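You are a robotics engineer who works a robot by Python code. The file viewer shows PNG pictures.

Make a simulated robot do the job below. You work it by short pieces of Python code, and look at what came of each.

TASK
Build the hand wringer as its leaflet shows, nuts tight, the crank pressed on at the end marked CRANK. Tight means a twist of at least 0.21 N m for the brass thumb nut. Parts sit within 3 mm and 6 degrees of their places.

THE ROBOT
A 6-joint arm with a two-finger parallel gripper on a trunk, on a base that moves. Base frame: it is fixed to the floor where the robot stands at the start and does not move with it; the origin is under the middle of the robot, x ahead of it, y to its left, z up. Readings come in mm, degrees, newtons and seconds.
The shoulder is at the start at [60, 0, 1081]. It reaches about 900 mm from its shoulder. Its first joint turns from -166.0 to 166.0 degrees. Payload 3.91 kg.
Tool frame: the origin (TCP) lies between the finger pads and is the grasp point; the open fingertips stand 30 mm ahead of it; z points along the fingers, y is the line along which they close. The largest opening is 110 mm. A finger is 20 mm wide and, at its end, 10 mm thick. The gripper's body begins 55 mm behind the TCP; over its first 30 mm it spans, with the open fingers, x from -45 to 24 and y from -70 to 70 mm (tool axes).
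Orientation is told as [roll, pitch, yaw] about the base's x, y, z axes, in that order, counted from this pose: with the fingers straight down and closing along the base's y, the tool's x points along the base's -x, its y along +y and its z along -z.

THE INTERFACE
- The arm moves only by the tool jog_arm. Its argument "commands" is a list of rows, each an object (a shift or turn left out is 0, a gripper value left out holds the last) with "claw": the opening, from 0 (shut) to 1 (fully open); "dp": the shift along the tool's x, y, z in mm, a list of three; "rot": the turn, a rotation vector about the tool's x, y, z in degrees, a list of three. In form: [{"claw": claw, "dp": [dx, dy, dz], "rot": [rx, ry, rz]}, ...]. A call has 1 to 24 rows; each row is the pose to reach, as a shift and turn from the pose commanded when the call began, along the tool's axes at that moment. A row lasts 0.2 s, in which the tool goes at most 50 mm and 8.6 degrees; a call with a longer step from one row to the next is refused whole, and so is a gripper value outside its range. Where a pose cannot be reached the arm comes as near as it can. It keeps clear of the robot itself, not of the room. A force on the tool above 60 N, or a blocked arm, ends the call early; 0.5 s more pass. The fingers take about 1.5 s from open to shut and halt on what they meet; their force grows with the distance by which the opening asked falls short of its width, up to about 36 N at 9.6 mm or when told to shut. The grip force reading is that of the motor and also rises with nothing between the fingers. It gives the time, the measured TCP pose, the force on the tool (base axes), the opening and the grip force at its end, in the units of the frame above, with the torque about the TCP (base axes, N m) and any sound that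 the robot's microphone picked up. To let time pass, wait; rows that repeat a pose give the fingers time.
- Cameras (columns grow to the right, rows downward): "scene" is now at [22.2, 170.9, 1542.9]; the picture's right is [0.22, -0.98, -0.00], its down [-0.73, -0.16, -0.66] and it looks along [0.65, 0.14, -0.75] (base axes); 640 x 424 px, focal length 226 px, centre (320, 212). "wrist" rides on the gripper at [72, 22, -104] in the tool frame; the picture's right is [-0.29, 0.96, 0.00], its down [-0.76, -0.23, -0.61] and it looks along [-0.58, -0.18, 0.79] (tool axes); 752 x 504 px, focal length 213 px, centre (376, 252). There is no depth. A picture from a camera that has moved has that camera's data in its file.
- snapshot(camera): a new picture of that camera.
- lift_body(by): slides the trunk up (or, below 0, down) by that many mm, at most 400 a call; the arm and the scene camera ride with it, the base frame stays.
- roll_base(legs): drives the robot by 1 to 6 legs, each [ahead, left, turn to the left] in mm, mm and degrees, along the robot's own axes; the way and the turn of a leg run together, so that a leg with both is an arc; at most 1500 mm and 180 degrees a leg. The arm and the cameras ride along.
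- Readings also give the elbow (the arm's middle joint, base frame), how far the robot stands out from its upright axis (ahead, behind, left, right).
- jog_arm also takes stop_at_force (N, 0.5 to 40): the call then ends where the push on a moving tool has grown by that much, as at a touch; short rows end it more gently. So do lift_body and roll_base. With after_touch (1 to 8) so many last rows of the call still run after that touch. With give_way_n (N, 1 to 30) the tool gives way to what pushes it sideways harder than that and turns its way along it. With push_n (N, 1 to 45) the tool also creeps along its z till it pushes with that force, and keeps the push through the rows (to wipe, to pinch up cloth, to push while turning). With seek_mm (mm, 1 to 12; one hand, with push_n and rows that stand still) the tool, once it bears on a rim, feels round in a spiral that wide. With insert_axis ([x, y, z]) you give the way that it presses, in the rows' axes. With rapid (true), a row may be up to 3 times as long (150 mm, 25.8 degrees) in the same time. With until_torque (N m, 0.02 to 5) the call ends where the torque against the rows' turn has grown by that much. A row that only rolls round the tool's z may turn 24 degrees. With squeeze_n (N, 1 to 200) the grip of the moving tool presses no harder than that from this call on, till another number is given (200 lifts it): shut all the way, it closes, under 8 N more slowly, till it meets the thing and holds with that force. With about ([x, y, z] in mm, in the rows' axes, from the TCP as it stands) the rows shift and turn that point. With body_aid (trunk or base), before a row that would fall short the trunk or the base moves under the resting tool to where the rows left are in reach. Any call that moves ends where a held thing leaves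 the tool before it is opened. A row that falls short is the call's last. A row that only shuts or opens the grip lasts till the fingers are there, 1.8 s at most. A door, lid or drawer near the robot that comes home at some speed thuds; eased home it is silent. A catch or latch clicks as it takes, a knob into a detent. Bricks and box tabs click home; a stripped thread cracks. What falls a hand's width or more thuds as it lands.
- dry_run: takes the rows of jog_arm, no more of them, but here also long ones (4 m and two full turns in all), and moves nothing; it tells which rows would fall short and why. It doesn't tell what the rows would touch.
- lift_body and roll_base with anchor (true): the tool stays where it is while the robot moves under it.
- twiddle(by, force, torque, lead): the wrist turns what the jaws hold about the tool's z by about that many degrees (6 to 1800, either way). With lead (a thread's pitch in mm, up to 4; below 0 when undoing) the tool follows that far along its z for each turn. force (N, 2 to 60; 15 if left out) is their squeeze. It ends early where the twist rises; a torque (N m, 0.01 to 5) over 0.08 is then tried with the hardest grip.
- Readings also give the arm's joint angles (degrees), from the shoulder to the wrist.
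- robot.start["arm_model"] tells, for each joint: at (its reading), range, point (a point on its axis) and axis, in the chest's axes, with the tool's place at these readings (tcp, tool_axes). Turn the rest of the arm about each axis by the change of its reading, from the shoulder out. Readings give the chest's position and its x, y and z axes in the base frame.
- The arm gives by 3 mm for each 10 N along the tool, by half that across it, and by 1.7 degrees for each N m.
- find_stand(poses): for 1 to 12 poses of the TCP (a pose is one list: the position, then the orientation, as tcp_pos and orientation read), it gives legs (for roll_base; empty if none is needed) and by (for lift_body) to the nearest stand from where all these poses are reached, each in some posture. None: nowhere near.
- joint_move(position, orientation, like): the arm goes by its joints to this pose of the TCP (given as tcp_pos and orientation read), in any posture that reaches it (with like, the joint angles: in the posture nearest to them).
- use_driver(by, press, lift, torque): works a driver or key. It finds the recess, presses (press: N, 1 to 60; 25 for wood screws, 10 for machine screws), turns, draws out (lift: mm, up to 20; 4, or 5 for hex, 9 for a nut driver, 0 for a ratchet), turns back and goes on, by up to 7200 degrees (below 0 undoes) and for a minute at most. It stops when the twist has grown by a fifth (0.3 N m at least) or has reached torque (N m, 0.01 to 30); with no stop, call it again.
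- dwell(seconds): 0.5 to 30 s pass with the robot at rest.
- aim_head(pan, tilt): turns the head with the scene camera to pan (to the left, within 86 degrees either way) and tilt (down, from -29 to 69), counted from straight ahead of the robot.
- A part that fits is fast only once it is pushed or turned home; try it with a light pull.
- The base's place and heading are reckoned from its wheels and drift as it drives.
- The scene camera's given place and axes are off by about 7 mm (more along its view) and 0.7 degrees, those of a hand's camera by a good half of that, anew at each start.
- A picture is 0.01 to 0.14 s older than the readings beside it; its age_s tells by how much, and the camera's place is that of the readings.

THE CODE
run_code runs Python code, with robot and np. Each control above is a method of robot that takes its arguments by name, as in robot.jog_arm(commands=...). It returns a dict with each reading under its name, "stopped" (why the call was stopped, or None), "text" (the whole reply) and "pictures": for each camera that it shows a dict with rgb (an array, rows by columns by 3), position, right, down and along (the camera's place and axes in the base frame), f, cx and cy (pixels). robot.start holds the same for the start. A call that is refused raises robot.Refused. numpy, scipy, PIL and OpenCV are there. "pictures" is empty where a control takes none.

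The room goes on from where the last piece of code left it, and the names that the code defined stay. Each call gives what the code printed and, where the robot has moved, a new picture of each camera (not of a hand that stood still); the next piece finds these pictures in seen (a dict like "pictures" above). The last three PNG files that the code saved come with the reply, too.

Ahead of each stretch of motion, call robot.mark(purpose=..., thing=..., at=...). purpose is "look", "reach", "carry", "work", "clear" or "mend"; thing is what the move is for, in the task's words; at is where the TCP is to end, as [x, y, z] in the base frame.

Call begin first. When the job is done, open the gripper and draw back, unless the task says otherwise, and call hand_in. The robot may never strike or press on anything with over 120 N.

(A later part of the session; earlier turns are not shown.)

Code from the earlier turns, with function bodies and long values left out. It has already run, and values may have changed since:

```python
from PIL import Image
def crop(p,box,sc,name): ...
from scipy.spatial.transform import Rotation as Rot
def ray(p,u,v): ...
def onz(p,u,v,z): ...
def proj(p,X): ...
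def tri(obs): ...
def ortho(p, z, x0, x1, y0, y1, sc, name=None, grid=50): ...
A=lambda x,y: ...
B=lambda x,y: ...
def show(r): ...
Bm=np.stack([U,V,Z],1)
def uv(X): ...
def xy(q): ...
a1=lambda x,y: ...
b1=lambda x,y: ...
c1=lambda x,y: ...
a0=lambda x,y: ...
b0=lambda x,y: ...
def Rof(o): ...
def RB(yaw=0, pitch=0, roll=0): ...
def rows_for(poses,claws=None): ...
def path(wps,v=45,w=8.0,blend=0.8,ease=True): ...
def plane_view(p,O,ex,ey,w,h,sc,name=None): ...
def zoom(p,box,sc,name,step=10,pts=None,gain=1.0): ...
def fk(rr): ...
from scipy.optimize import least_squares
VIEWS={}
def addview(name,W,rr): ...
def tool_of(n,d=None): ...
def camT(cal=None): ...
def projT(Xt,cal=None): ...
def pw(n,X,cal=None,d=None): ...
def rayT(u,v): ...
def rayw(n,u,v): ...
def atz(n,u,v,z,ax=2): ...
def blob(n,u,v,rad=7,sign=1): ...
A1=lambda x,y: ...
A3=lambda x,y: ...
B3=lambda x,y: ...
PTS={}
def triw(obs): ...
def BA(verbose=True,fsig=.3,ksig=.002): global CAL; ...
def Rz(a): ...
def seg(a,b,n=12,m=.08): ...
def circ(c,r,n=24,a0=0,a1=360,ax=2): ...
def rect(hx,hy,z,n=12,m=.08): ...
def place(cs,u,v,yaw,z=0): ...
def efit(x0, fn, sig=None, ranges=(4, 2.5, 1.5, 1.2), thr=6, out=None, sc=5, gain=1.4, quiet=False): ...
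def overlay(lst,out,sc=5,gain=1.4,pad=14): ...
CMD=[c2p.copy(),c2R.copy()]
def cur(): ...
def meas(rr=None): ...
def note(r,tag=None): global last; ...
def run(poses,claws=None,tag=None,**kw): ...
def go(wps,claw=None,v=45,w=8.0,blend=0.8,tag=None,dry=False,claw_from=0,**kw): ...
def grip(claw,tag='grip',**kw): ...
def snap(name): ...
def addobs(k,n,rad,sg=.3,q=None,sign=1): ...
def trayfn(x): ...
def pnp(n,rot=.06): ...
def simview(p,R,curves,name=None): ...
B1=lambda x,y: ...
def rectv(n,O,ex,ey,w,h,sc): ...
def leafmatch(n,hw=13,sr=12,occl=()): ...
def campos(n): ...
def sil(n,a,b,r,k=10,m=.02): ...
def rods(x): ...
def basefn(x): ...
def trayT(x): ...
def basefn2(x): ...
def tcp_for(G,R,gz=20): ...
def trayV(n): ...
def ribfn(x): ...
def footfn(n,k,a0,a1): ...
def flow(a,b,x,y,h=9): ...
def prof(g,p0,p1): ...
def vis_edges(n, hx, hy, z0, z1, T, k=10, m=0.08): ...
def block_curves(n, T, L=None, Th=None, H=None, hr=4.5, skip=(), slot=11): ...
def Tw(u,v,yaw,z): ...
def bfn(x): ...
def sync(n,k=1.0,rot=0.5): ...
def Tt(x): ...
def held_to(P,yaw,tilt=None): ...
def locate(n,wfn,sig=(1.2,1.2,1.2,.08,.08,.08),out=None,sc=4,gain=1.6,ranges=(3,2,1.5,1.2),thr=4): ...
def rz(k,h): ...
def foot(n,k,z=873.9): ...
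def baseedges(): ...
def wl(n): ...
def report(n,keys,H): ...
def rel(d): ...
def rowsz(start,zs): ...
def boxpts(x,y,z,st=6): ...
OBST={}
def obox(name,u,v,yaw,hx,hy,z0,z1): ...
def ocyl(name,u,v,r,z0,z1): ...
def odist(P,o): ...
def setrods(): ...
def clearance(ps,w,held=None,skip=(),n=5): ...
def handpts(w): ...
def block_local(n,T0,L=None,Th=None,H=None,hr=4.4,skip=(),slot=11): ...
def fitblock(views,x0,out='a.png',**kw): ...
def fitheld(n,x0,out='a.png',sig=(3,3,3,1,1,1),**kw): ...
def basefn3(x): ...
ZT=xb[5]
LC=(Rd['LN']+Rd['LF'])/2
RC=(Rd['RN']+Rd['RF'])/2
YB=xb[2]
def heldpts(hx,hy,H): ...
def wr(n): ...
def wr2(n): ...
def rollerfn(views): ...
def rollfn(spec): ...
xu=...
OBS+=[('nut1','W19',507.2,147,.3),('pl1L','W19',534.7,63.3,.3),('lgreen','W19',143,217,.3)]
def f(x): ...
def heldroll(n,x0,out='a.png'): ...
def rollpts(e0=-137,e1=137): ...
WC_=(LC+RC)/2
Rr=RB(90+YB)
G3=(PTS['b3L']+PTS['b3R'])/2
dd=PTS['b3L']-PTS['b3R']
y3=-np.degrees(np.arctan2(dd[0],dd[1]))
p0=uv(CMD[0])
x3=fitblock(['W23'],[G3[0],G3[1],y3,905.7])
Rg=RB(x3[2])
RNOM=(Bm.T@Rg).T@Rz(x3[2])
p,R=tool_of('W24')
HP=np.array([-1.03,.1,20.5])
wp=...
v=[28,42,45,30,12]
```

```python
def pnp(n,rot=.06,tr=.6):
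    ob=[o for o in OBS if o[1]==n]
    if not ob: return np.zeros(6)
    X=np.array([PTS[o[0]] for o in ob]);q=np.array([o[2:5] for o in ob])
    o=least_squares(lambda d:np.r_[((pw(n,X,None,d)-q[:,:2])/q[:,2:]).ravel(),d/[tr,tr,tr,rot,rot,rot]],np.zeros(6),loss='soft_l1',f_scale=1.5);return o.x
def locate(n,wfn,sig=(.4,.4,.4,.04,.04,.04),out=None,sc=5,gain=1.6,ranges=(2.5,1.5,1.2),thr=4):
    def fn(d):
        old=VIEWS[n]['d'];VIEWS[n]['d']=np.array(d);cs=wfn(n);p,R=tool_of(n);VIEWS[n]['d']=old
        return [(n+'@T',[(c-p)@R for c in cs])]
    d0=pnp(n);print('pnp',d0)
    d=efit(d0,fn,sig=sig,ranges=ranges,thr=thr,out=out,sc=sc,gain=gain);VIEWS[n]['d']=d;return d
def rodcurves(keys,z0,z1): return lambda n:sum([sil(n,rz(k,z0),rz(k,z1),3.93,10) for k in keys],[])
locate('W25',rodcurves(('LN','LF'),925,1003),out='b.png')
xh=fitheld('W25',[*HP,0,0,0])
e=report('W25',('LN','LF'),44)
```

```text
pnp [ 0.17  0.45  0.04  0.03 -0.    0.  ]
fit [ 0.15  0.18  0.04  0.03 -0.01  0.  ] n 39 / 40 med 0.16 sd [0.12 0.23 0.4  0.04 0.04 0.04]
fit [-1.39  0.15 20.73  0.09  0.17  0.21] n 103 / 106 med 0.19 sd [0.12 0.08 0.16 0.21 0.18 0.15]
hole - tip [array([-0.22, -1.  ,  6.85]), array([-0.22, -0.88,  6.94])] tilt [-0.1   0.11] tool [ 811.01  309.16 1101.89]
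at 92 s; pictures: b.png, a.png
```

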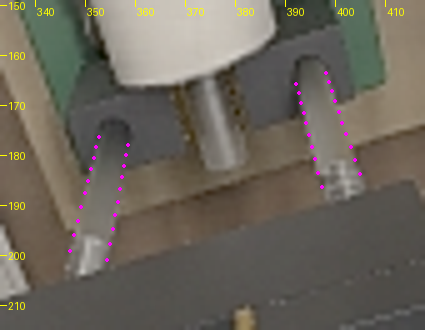

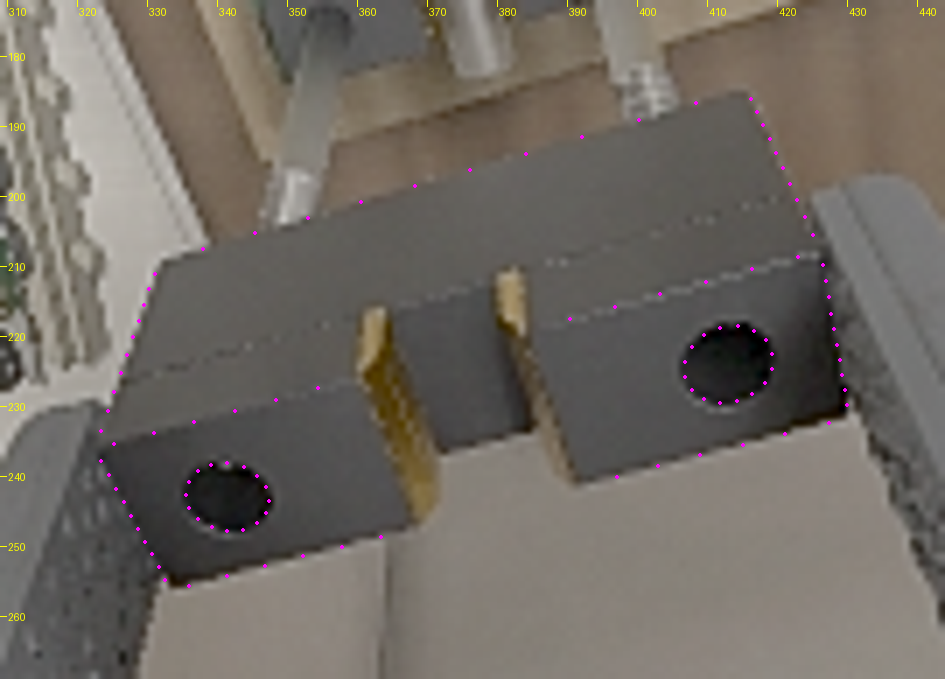

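```python
def slide(corr,gap,depth,tag,f=8,over=3.5):
    st=uv(CMD[0])+[corr[0],corr[1],0];tot=gap+depth
    zs=[-gap*.25,-gap*.7,-gap,-gap-2,-gap-4.5]
    n=max(1,int(np.ceil((depth-12)/14)))
    if depth>14: zs+=list(np.linspace(-gap-4.5,-tot+6,n+1)[1:])
    zs+=[z for z in(-tot+3,-tot+.5,-tot-1.5,-tot-over) if z<zs[-1]-.5]
    z0=uv(meas()[0])[2]
    r=run(rowsz(st,zs),tag=tag,stop_at_force=f);print('went',round(z0-uv(meas()[0])[2],1),'of',round(tot,1));return r
r=slide((.2,.8),6.9,ZT-919.5,'seat b3');snap('W26')
```

```text
seat b3 t=98.2 uvz=[811.79 310.71 984.4 ] rpy=[-0.09  0.35 89.88] err=[ 0.24 -0.07  2.79] F=[ 1.09 -2.15  1.8 ] T=[-0.05  0.02 -0.04] open=75.6 gf=36.0 stop=stopped in row 17: the force on the tool changed by as much as was asked; the commanded pose now lies on the row's line, as far along as the tool got
    ["stopped in row 17: the force on the tool changed by as much as was asked; the commanded pose now lies on the row's line, as far along as the tool got"]
went 118.0 of 117.9
at 98 s; pictures: scene, wrist
```

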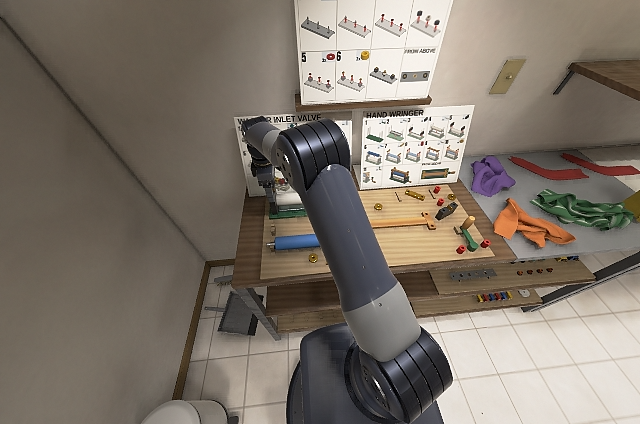

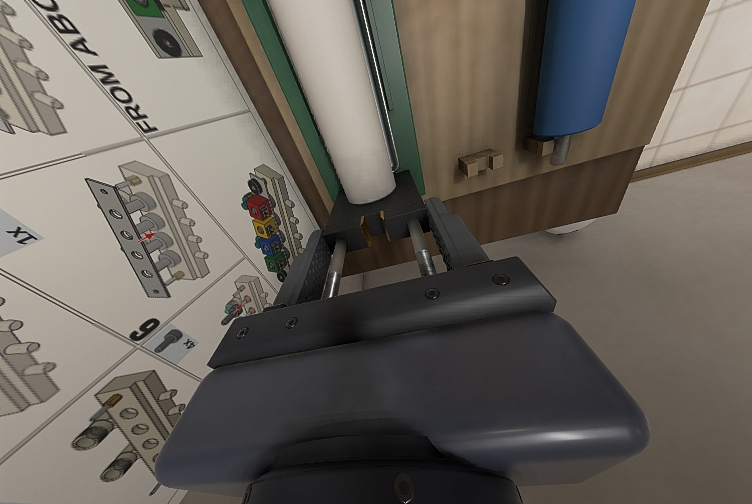

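```python
obox('upL',811.3,311,0,38,10,870,963.5)
VIEWS['W23']['d']=pnp('W23')
h=atz('W23',46,184,905.7);print(h,PTS['b4L']);G4=(h+PTS['b4L'])/2;dd=PTS['b4L']-h;y4=-np.degrees(np.arctan2(dd[0],dd[1]))
x4=fitblock(['W23','W1'],[G4[0],G4[1],y4,905.7],out='b.png')
print('crank handle top',triw([('W1',*A1(272,748)),('W15',0,0)][:1]+[('W10',90,340)]))
obox('b4',x4[0],x4[1],x4[2],10,38,860,905.7);ocyl('crankh',668,-365,16,860,960)
p0=uv(CMD[0])
wp=[([p0[0],p0[1],1075],None),([790,230,1090],RB(85)),([735,-230,1060],RB(x4[2]+5)),([x4[0],x4[1],1010],RB(x4[2])),([x4[0],x4[1],965],RB(x4[2]))]
v=[30,42,48,42,28]
assert clearance(path(wp,v),94,skip=('mat',),n=4)>3;assert go(wp,dry=True)
robot.mark(purpose='clear',thing='first upper bearing block',at=list(xy([p0[0],p0[1],1075])))
r=grip(.85,'open')
robot.mark(purpose='reach',thing='second upper bearing block',at=list(xy([x4[0],x4[1],925])))
r=go(wp,v=v,tag='pre b4');snap('W27');leafmatch('W27')
x4=fitblock(['W27'],[*x4[:3],905.7])
```

```text
[ 724.26 -337.11  905.7 ] [ 704.31 -290.52  905.75]
fit [ 715.31 -315.13   23.89  905.36] n 244 / 252 med 0.18 sd [0.04 0.09 0.06 0.07]
crank handle top [ 638.86 -343.54  931.65]
clear [('upL', (8.4, 0.0)), ('rodLF', (15.3, 0.11)), ('rodLN', (15.5, 0.08)), ('rodRF', (21.0, 0.41))]
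20 every row is in reach
open t=99.0 uvz=[811.62 312.08 984.91] rpy=[-0.04  0.43 89.84] err=[-0.17  1.37  0.51] F=[ 0.95 -0.59  0.  ] T=[ 0.01 -0.03  0.06] open=93.7 gf=0.0 stop=None
    ['mean force: [0.54, -0.64, 0.27]']
pre b4 t=104.2 uvz=[ 715.51 -313.67  963.05] rpy=[ 0.09 -0.03 23.73] err=[ 0.21  1.46 -1.95] F=[ 0.11 -0.26 -0.1 ] T=[-0.01 -0.02  0.  ] open=93.7 gf=0.1 stop=None
W27 10
fit [ 715.29 -314.7    23.9   906.16] n 106 / 106 med 0.08 sd [0.09 0.04 0.1  0.19]
at 104 s; pictures: scene, wrist, b.png, a.png
```

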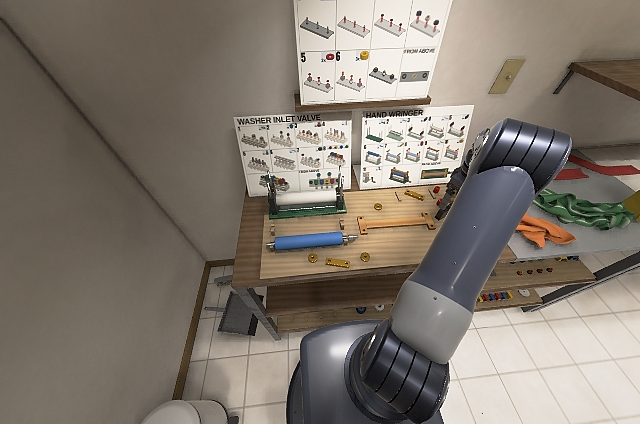

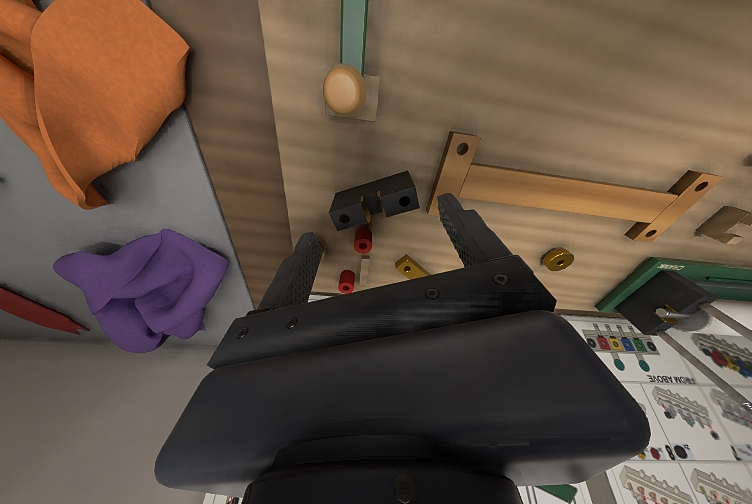

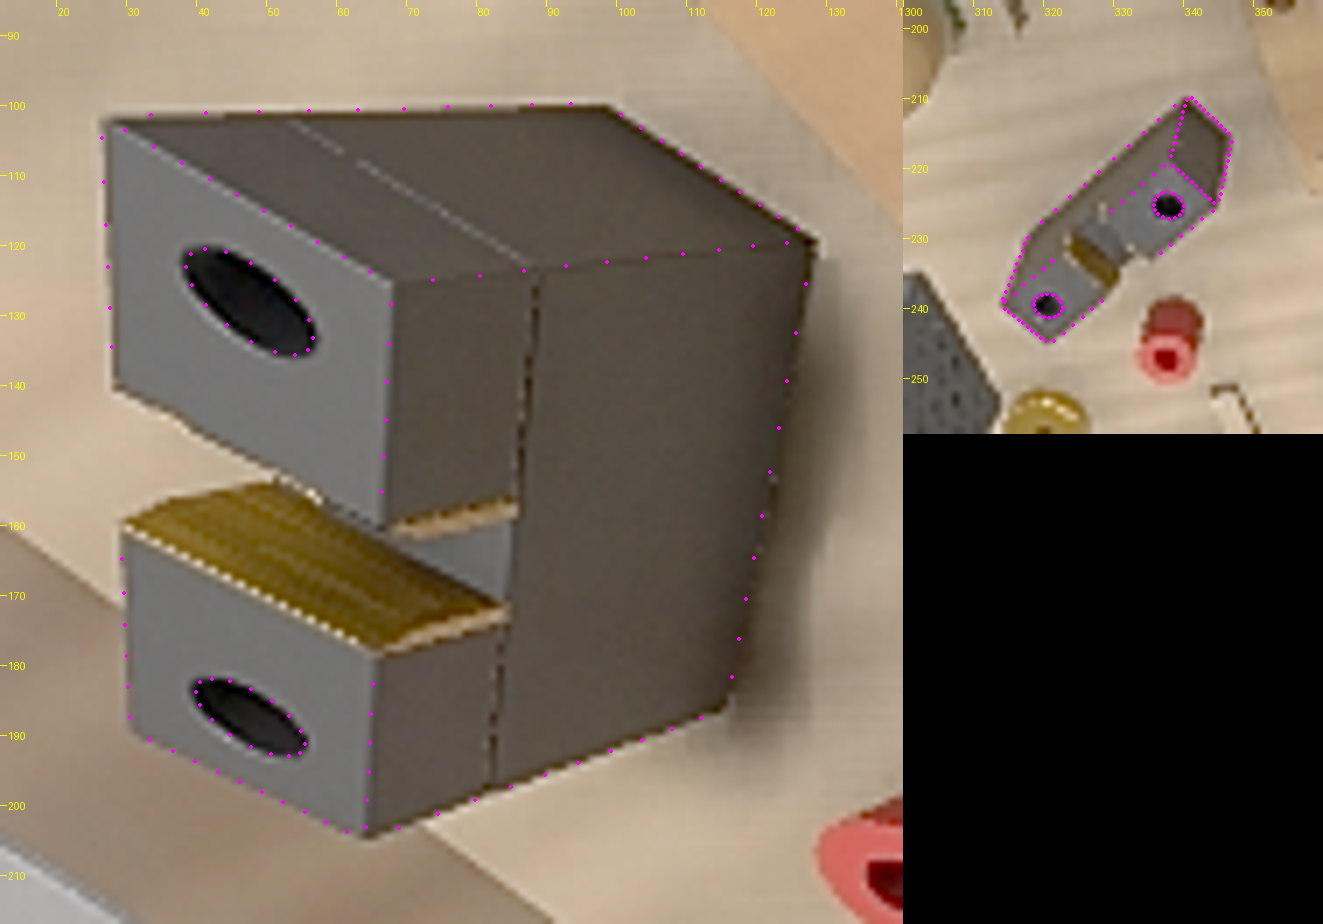

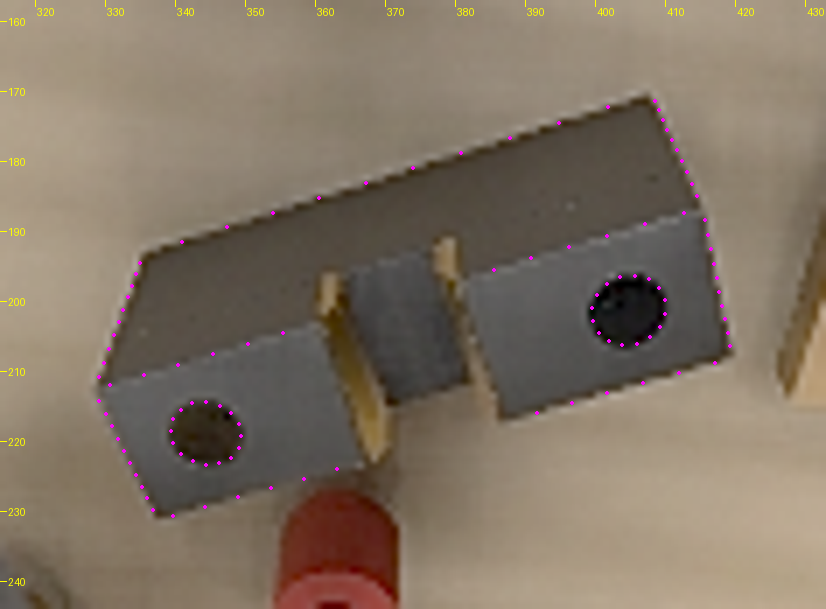

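```python
sync('W27',1,.8)
Rg=RB(x4[2])
r=go([([x4[0],x4[1],924.7],Rg)],v=20,blend=.6,tag='in b4')
r=grip(0);snap('W28')
xh=fitheld('W28',[0,0,19,0,0,0]);p,R=tool_of('W28');alt=(np.array([x4[0],x4[1],905.8])-p)@R;ralt=Rot.from_matrix(R.T@Rz(x4[2])@RNOM.T).as_rotvec(degrees=True);print(alt,ralt)
assert 74<r['opening']<77 and np.abs(xh[:3]-alt).max()<2
HP=xh[:3].copy();HR=Rot.from_rotvec((xh[3:]+ralt)/2*[1,1,.5],degrees=True).as_matrix()@RNOM
sync('W28',.8);del OBST['b4'];ocyl('crankh',640,-345,16,860,950)
wp=[held_to([x4[0],x4[1],970],x4[2]),held_to([790,-50,1105],75),held_to(RC+[0,0,ZT+44+22],90+YB),held_to(RC+[0,0,ZT+44+8],90+YB)]
v=[28,45,35,12]
assert clearance(path(wp,v),76,heldpts(10,38,44),skip=('mat',))>4;assert go(wp,dry=True)
robot.mark(purpose='carry',thing='second upper bearing block',at=list(xy(held_to(RC+[0,0,963.5],90+YB)[0])))
r=go(wp,v=v,tag='hover b4');snap('W29');leafmatch('W29')
locate('W29',rodcurves(('RN','RF'),925,1003),out='b.png')
xh=fitheld('W29',[*HP,0,0,0])
e=report('W29',('RN','RF'),44)
```

```text
in b4 t=105.5 uvz=[ 716.42 -313.69  925.79] rpy=[ 0.14 -0.01 23.72] err=[1.14 1.01 1.09] F=[-0.22 -0.02 -0.4 ] T=[0.03 0.02 0.03] open=93.7 gf=0.1 stop=None
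grip t=106.5 uvz=[ 715.99 -314.17  925.33] rpy=[ 0.07 -0.42 24.09] err=[0.7  0.54 0.63] F=[-0.11  0.26  1.6 ] T=[ 0.06 -0.01  0.  ] open=75.5 gf=35.9 stop=None
    ['mean force: [0.12, -0.26, 1.32]']
fit [ 1.05  0.19 19.4   0.28 -0.18  0.17] n 104 / 106 med 0.18 sd [0.1  0.07 0.17 0.2  0.15 0.14]
[ 0.32 -0.13 19.5 ] [0.07 0.37 0.21]
clear [('rodRN', (8.5, 0.98)), ('rodRF', (8.5, 0.98)), ('bar', (20.2, 0.0)), ('crankh', (54.4, 0.0)), ('white', (103.5, 0.98))]
13 every row is in reach
hover b4 t=110.7 uvz=[ 810.7    68.34 1100.31] rpy=[ 0.27 -0.19 89.88] err=[-0.09  0.09 -1.58] F=[-0.28  0.11 -1.1 ] T=[-0.01  0.02  0.02] open=75.5 gf=35.8 stop=None
W29 12
pnp [-0.85  0.44  1.67 -0.13 -0.03 -0.  ]
fit [ 0.32  0.77  1.67 -0.12 -0.05 -0.  ] n 39 / 40 med 0.23 sd [0.16 0.24 0.4  0.04 0.04 0.04]
fit [ 1.09  0.12 19.42  0.23 -0.13  0.2 ] n 103 / 106 med 0.17 sd [0.11 0.08 0.17 0.22 0.15 0.14]
hole - tip [array([-0.13,  0.54,  8.19]), array([-0.13,  0.48,  8.11])] tilt [0.08 0.01] tool [ 810.76   68.78 1102.04]
at 111 s; pictures: scene, wrist, b.png, a.png
```

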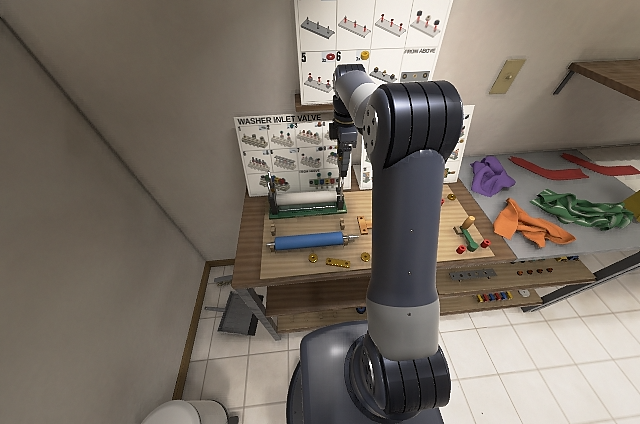

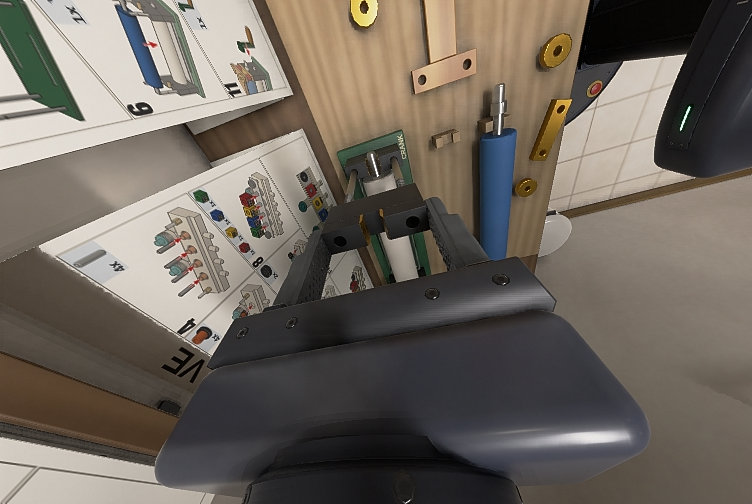

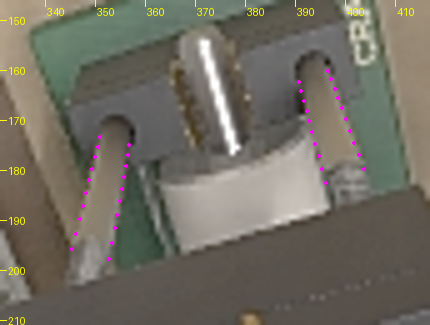

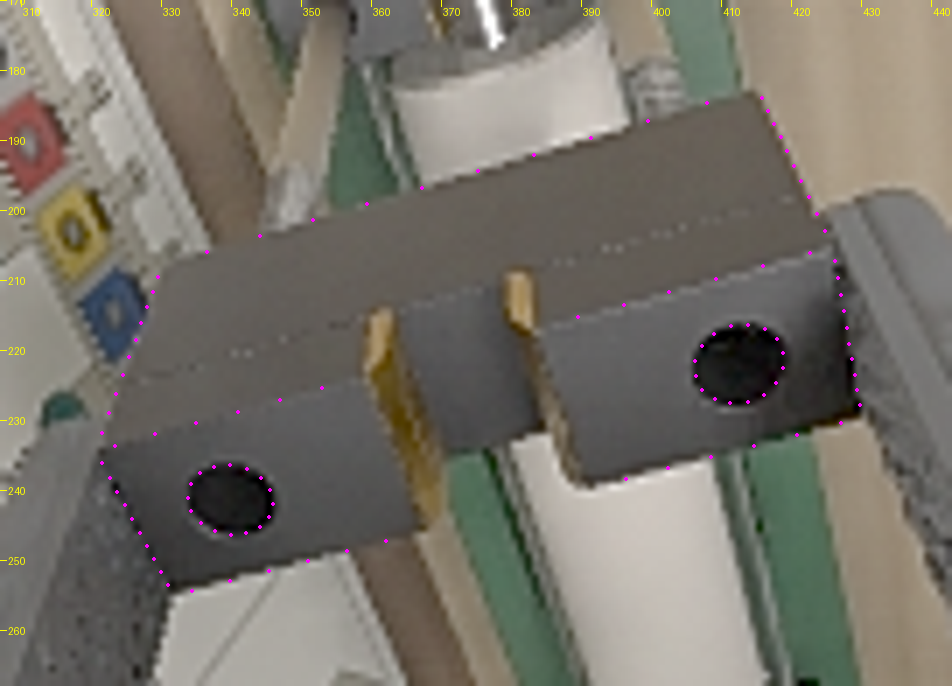

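```python
r=slide((.1,-.35),7.3,ZT-919.5,'seat b4');snap('W30')
```

```text
seat b4 t=117.4 uvz=[811.03  68.39 983.88] rpy=[ 0.22 -0.22 89.98] err=[0.13 0.49 3.78] F=[ 1.15  0.73 -1.  ] T=[ 0.03 -0.04  0.06] open=75.5 gf=36.2 stop=stopped in row 17: the force on the tool changed by as much as was asked; the commanded pose now lies on the row's line, as far along as the tool got
    ["stopped in row 17: the force on the tool changed by as much as was asked; the commanded pose now lies on the row's line, as far along as the tool got"]
went 116.4 of 118.3
at 117 s; pictures: scene, wrist
```

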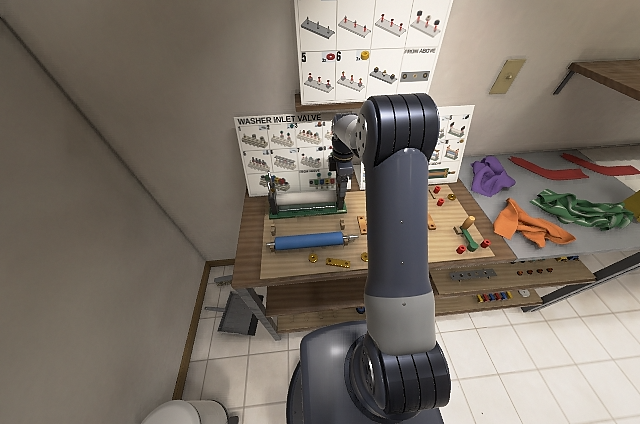

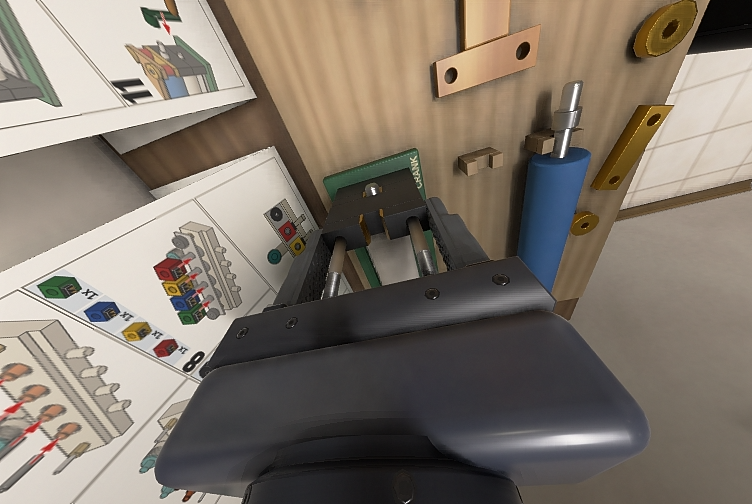

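```python
obox('upR',810.5,67.2,0,38,10,870,964)
p0=uv(CMD[0])
wp=[([p0[0],p0[1],1072],None),([740,110,1078],RB(90)),([640,190,1010],RB(89.9)),([640,190,960],RB(89.9))]
v=[30,42,42,28]
assert clearance(path(wp,v),94,skip=('mat',),n=4)>3;assert clearance(path(wp,v)[4:],58,skip=('mat','upR','rodRN','rodRF'),n=4)>3;assert go(wp,dry=True)
robot.mark(purpose='clear',thing='second upper bearing block',at=list(xy([p0[0],p0[1],1072])))
r=grip(.85,'open')
robot.mark(purpose='reach',thing='blue roller',at=list(xy([640,190,909.5])))
r=go(wp,v=v,claw=.53,claw_from=6,tag='pre blue');snap('W31');leafmatch('W31');VIEWS['W31']['d']=pnp('W31');print(VIEWS['W31']['d'])
xu=efit(xu,rollfn([('W31',(-100,60),-1,[]),('W1',(-100,100),1,[(-130,-112)]),('W16',(-90,100),1,[]),('W25',(0,100),1,[]),('W26',(50,100),1,[(115,130)])]),out='a.png',sc=3.5,ranges=(3,2,1.2),sig=[9,9,9,9,9,9,.1])
leafmatch('W30');VIEWS['W30']['d']=pnp('W30')
ax=lambda v_:np.array([xu[0]-np.radians(xu[2])*(v_-xu[1]),v_,xu[3]])
pts=lambda n:np.vstack([pw(n,circ(ax(v_),r_,20,ax=1)) for v_,r_ in [(84.5,5),(60,8),(46,8),(46,5),(24,4)]])
im=Image.new('RGB',(1500,900));im.paste(zoom(VIEWS['W30'],(525,70,605,170),9,None,pts=pts('W30'),gain=1.2),(0,0));im.paste(zoom(VIEWS['W6'],(375,0,455,100),9,None,pts=pts('W6'),gain=1.2),(750,0));im.save('b.png')
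```

```text
clear [('upR', (8.6, 0.0)), ('rodRF', (9.1, 0.23)), ('rodRN', (15.4, 0.0)), ('blue', (32.0, 0.97))]
clear [('blue', (21.2, 0.97)), ('white', (29.1, 0.0)), ('lowR', (44.4, 0.0)), ('base', (76.9, 0.0))]
10 every row is in reach
open t=118.0 uvz=[810.94  66.94 983.42] rpy=[ 0.37 -0.18 90.  ] err=[-0.08 -1.45 -0.46] F=[ 0.15 -0.17 -1.2 ] T=[-0.01 -0.01  0.  ] open=93.7 gf=0.1 stop=None
    ['mean force: [0.07, 0.22, 0.02]']
pre blue t=120.9 uvz=[637.31 190.28 958.34] rpy=[ 0.01  0.02 89.89] err=[-2.69  0.28 -1.66] F=[ 0.15 -0.7   0.3 ] T=[-0.02 -0.01  0.  ] open=58.5 gf=0.0 stop=None
W31 4
[ 0.14 -0.18  0.08 -0.   -0.01 -0.01]
fit [639.94 194.29  -0.12 887.09  22.   220.66   5.68] n 218 / 232 med 0.16 sd [0.04 0.05 0.04 0.09 0.03 0.11 0.09]
W30 8
at 121 s; pictures: scene, wrist, b.png
```

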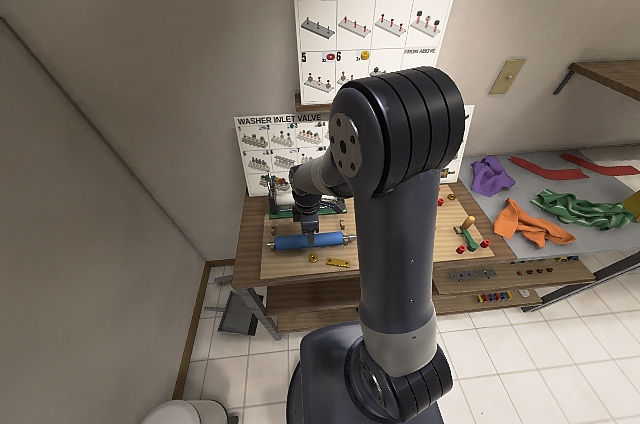

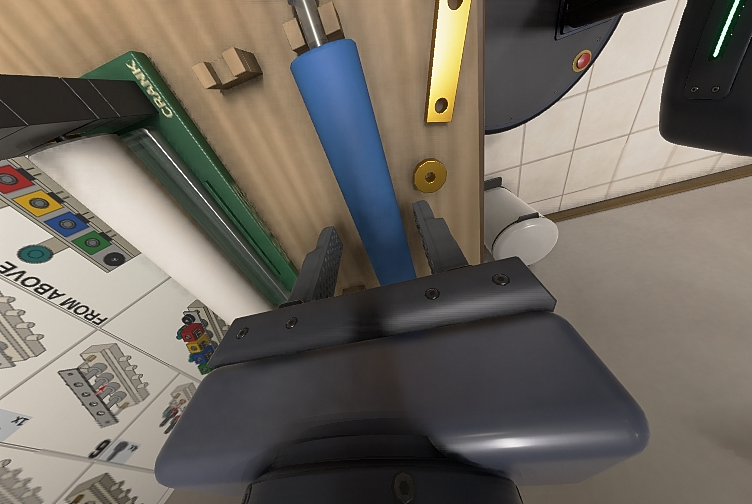

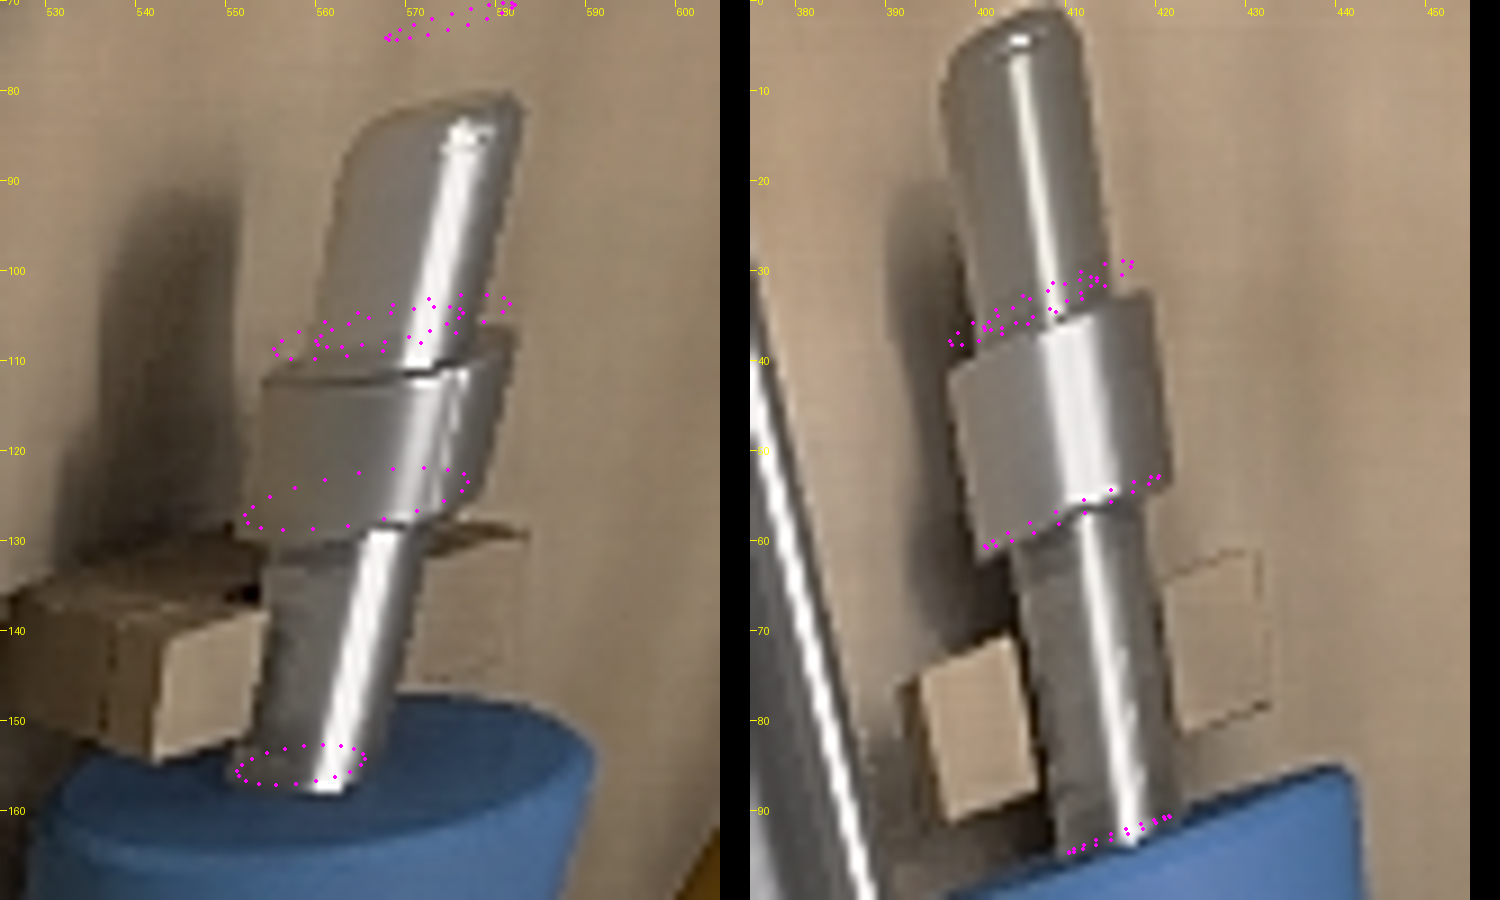

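```python
sync('W31',.65,.6)
r=go([([640,190,945],RB(89.87)),([640,190,909.3],RB(89.87))],v=[15,20],blend=.6,tag='in blue')
r=grip(0);snap('W32');leafmatch('W32');VIEWS['W32']['d']=pnp('W32')
xr=heldroll('W32',[-4.5,0,22,0,0]);p,R=tool_of('W32');alt=(np.array([640,194.5,887.4])-p)@R;print(alt)
assert 42<r['opening']<45 and abs(xr[0]-alt[0])<2
off=(2*xr[0]+alt[0])/3
del OBST['blue'];sync('W32',.6,.3)
st=np.array([WC_[0],WC_[1]+off,0]);print(st)
wp=[([640,190,960],Rr),([690,187,1080],Rr),(st+[0,0,1082],Rr),(st+[0,0,1045],Rr),(st+[0,0,1012],Rr)]
v=[25,40,35,35,25]
assert clearance(path(wp,v),44,rollpts(-137,164)+[off,0,0],skip=('mat',),n=6)>3;assert go(wp,dry=True)
robot.mark(purpose='carry',thing='blue roller',at=list(xy(st+[0,0,980])))
r=go(wp,v=v,tag='hover blue');snap('W33');leafmatch('W33');VIEWS['W33']['d']=pnp('W33');print(tool_of('W33')[0],VIEWS['W33']['d'])
xr=heldroll('W33',[off,0,22,0,0])
```

```text
in blue t=122.0 uvz=[640.14 189.61 910.14] rpy=[ 0.02 -0.01 89.9 ] err=[ 0.14 -0.39  0.84] F=[ 0.73 -0.61  0.7 ] T=[ 0.04  0.04 -0.01] open=58.5 gf=0.1 stop=None
grip t=123.1 uvz=[640.51 189.97 911.37] rpy=[-0.15  0.09 89.93] err=[ 0.51 -0.03  2.07] F=[-1.62  1.61  1.1 ] T=[-0.07  0.06 -0.06] open=43.6 gf=35.8 stop=None
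    ['mean force: [-0.58, 0.22, 0.81]']
W32 0
fit [-4.05  0.19 22.8  -0.01 -0.81] n 41 / 42 med 0.06 sd [0.08 0.13 0.5  0.1  0.38]
[-4.89 -0.14 23.22]
[810.9  184.77   0.  ]
clear [('upR', (4.4, 0.97)), ('upL', (4.9, 0.97)), ('rodLN', (8.4, 0.86)), ('rodRN', (8.5, 0.86)), ('rodRF', (8.9, 0.97)), ('rodLF', (8.9, 0.97))]
10 every row is in reach
hover blue t=126.1 uvz=[ 812.74  183.69 1011.  ] rpy=[-0.17  0.09 89.91] err=[ 1.84 -1.08 -1.  ] F=[-0.31 -0.52 -6.4 ] T=[-0.04 -0.04  0.02] open=43.6 gf=35.5 stop=None
W33 11
[ 813.47  183.91 1010.88] [ 0.49  0.18 -0.03 -0.1   0.04  0.03]
fit [-4.07  0.13 22.63  0.02 -0.88] n 41 / 42 med 0.06 sd [0.08 0.12 0.47 0.1  0.36]
at 126 s; pictures: scene, wrist, a.png
```

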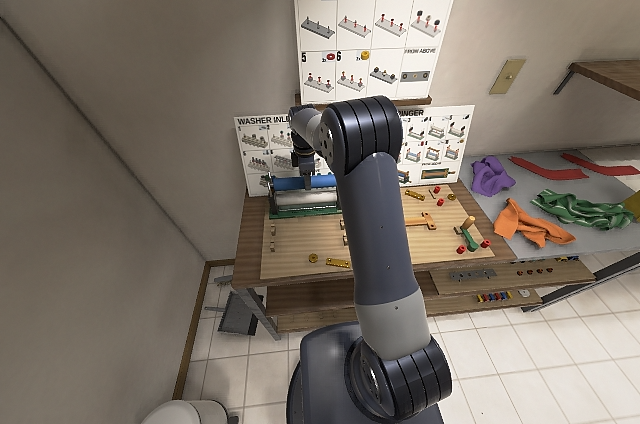

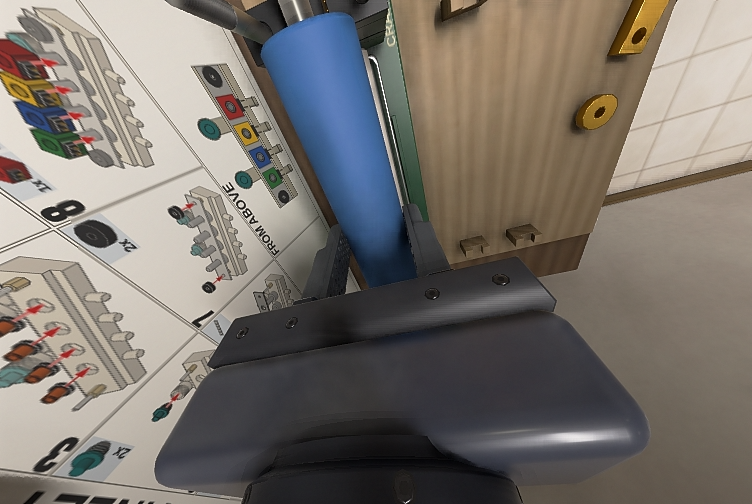

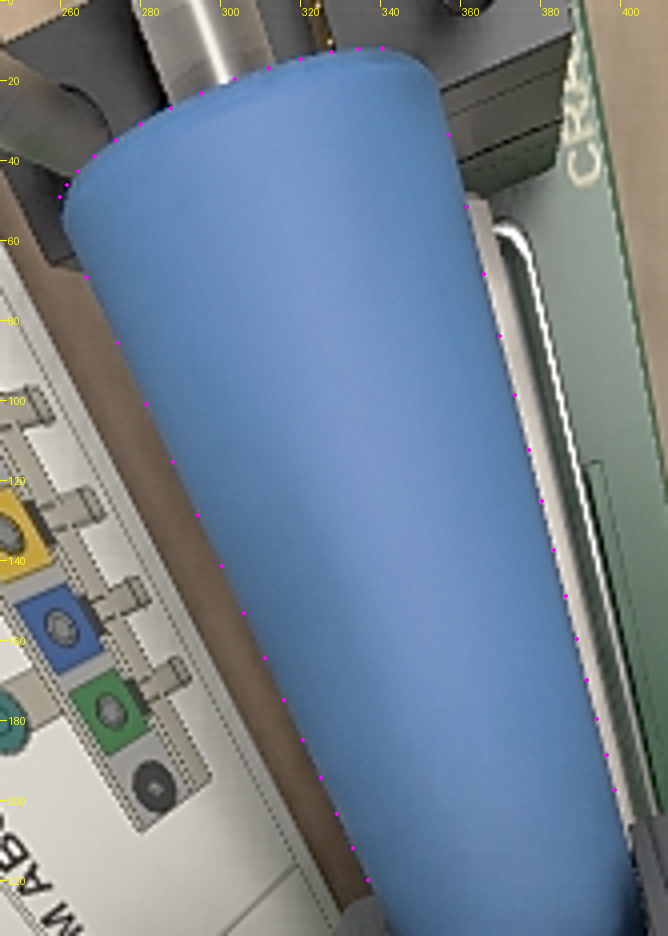

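```python
st=uv(CMD[0])+[-2.0,.95,0];z0=1011
r=run([(xy(st+[0,0,z-z0]),CMD[1].copy()) for z in [1010,1006,1001,996,991,987,984,981.5,979.5,977.5,975.5,973.5]],tag='seat blue',stop_at_force=8);snap('W34')
```

```text
seat blue t=129.0 uvz=[809.56 184.98 980.97] rpy=[-0.17  0.05 89.89] err=[ 0.66 -0.74  6.47] F=[ 0.65  0.28 -5.3 ] T=[0.1  0.05 0.01] open=43.6 gf=36.1 stop=stopped in row 12: the force on the tool changed by as much as was asked; the commanded pose now lies on the row's line, as far along as the tool got
    ["stopped in row 12: the force on the tool changed by as much as was asked; the commanded pose now lies on the row's line, as far along as the tool got"]
at 129 s; pictures: scene, wrist
```

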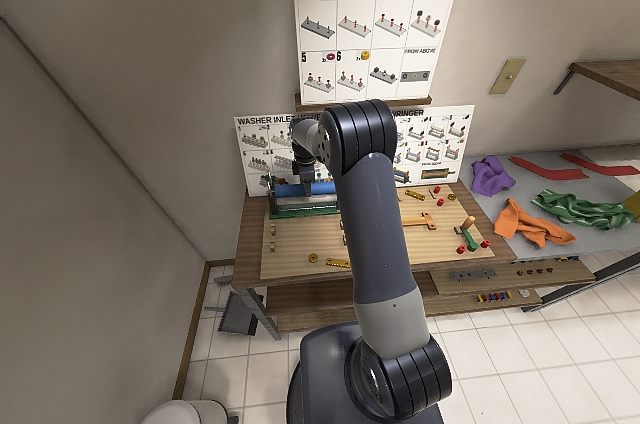

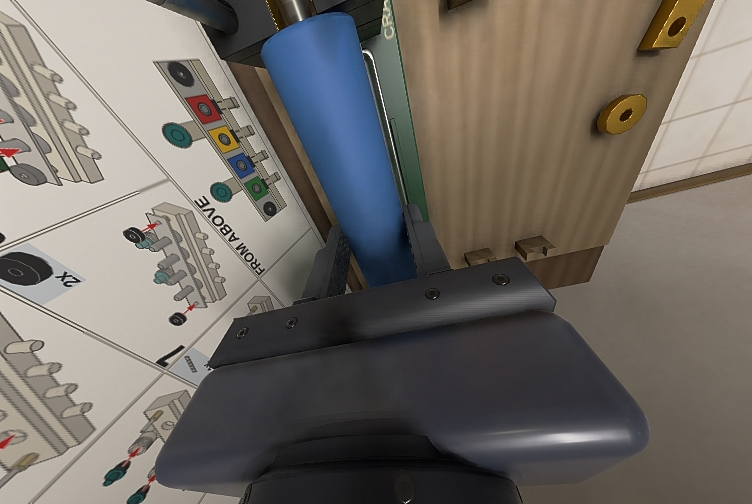

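```python
obox('blue',810.9,189.1,0,22,110,860,980);obox('pin',810.4,41,0,9,16,949,967)
def guess(a,b): dd=PTS[a]-PTS[b];c=(PTS[a]+PTS[b])/2;return [c[0],c[1],-np.degrees(np.arctan2(dd[0],dd[1])),c[2]]
g1=guess('pl1L','pl1R');g2=guess('pl2L','pl2R');print(g1,g2)
def platefit(views,g):
    keys={m:list(vis_edges(m,10,38,-11,0,Tw(*g)).keys()) for m in views}
    def f(x):
        out=[]
        for m in views:
            hx,hy,H=x[5]/2,x[4]/2,x[6];cs=[]
            for k in keys[m]:
                if k[0]=='x': z=0 if k[2] else -H;cs.append(seg((k[1]*hx,-hy,z),(k[1]*hx,hy,z),10))
                elif k[0]=='y': z=0 if k[2] else -H;cs.append(seg((-hx,k[1]*hy,z),(hx,k[1]*hy,z),6))
                else: cs.append(seg((k[1]*hx,k[2]*hy,-H),(k[1]*hx,k[2]*hy,0),4,.2))
            cs+=[circ((0,s_*27,0),x[7],14) for s_ in(1,-1)]
            out.append((m,[Tw(*x[:4])(c) for c in cs]))
        return out
    return efit([*g,76,20,11,4.5],f,out='b.png',sc=5)
xp1=platefit(['W6','W10','W30'],g1);xp2=platefit(['W3','W23'],g2)
ocyl('nut1',584.2,186.2,17,860,876);ocyl('nut0',577,14,17,860,876)
p0=uv(CMD[0])
wp=[([p0[0],p0[1],1040],None),([720,170,1050],RB(75)),([xp1[0],xp1[1],985],RB(xp1[2])),([xp1[0],xp1[1],930],RB(xp1[2]))]
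v=[28,42,42,28]
assert clearance(path(wp,v),60,skip=('mat',),n=4)>3;assert clearance(path(wp,v),90,skip=('mat',),n=4)>3;assert go(wp,dry=True)
robot.mark(purpose='clear',thing='blue roller',at=list(xy([p0[0],p0[1],1040])))
r=grip(.54,'open')
robot.mark(purpose='reach',thing='first brass cap',at=list(xy([xp1[0],xp1[1],894.5])))
r=go(wp,v=v,claw=.8,claw_from=4,tag='pre pl1');snap('W35');leafmatch('W35')
PL=dict(L=xp1[4],Th=xp1[5],H=xp1[6],hr=xp1[7],slot=0)
x5=fitblock(['W35'],xp1[:4],**PL)
```

```text
[np.float64(560.2140512838527), np.float64(109.83661046884737), np.float64(-15.88324712466215), np.float64(873.5928234686131)] [np.float64(821.8201237821465), np.float64(-241.54567973805243), np.float64(-37.571947900829066), np.float64(873.5946369425778)]
fit [560.53 109.94 -15.91 873.45  75.44  19.63  11.4    4.76] n 246 / 254 med 0.18 sd [0.05 0.04 0.1  0.05 0.1  0.12 0.1  0.04]
fit [ 822.44 -241.47  -37.54  873.05   75.59   19.84   11.33    4.59] n 175 / 176 med 0.09 sd [0.06 0.05 0.09 0.07 0.09 0.1  0.11 0.05]
clear [('blue', (6.7, 0.0)), ('white', (25.4, 0.0)), ('nut1', (33.1, 0.98)), ('nut0', (47.1, 0.98))]
clear [('blue', (21.7, 0.0)), ('nut1', (25.2, 0.98)), ('white', (32.8, 0.0)), ('nut0', (37.6, 0.98))]
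18 every row is in reach
open t=129.6 uvz=[809.64 185.87 980.4 ] rpy=[-0.14  0.1  89.91] err=[ 0.08  0.9  -0.57] F=[ 0.09  0.5  -0.5 ] T=[ 0.01 -0.01 -0.01] open=59.3 gf=0.0 stop=None
    ['mean force: [0.23, -0.2, -2.3]']
pre pl1 t=134.7 uvz=[560.11 111.19 928.9 ] rpy=[ -0.01   0.16 -16.1 ] err=[-0.42  1.26 -1.1 ] F=[-1.04  0.63  0.1 ] T=[-0.05 -0.   -0.03] open=88.6 gf=0.2 stop=None
W35 0
fit [560.18 110.22 -15.9  873.61] n 100 / 102 med 0.18 sd [0.08 0.07 0.12 0.2 ]
at 135 s; pictures: scene, wrist, b.png, a.png
```

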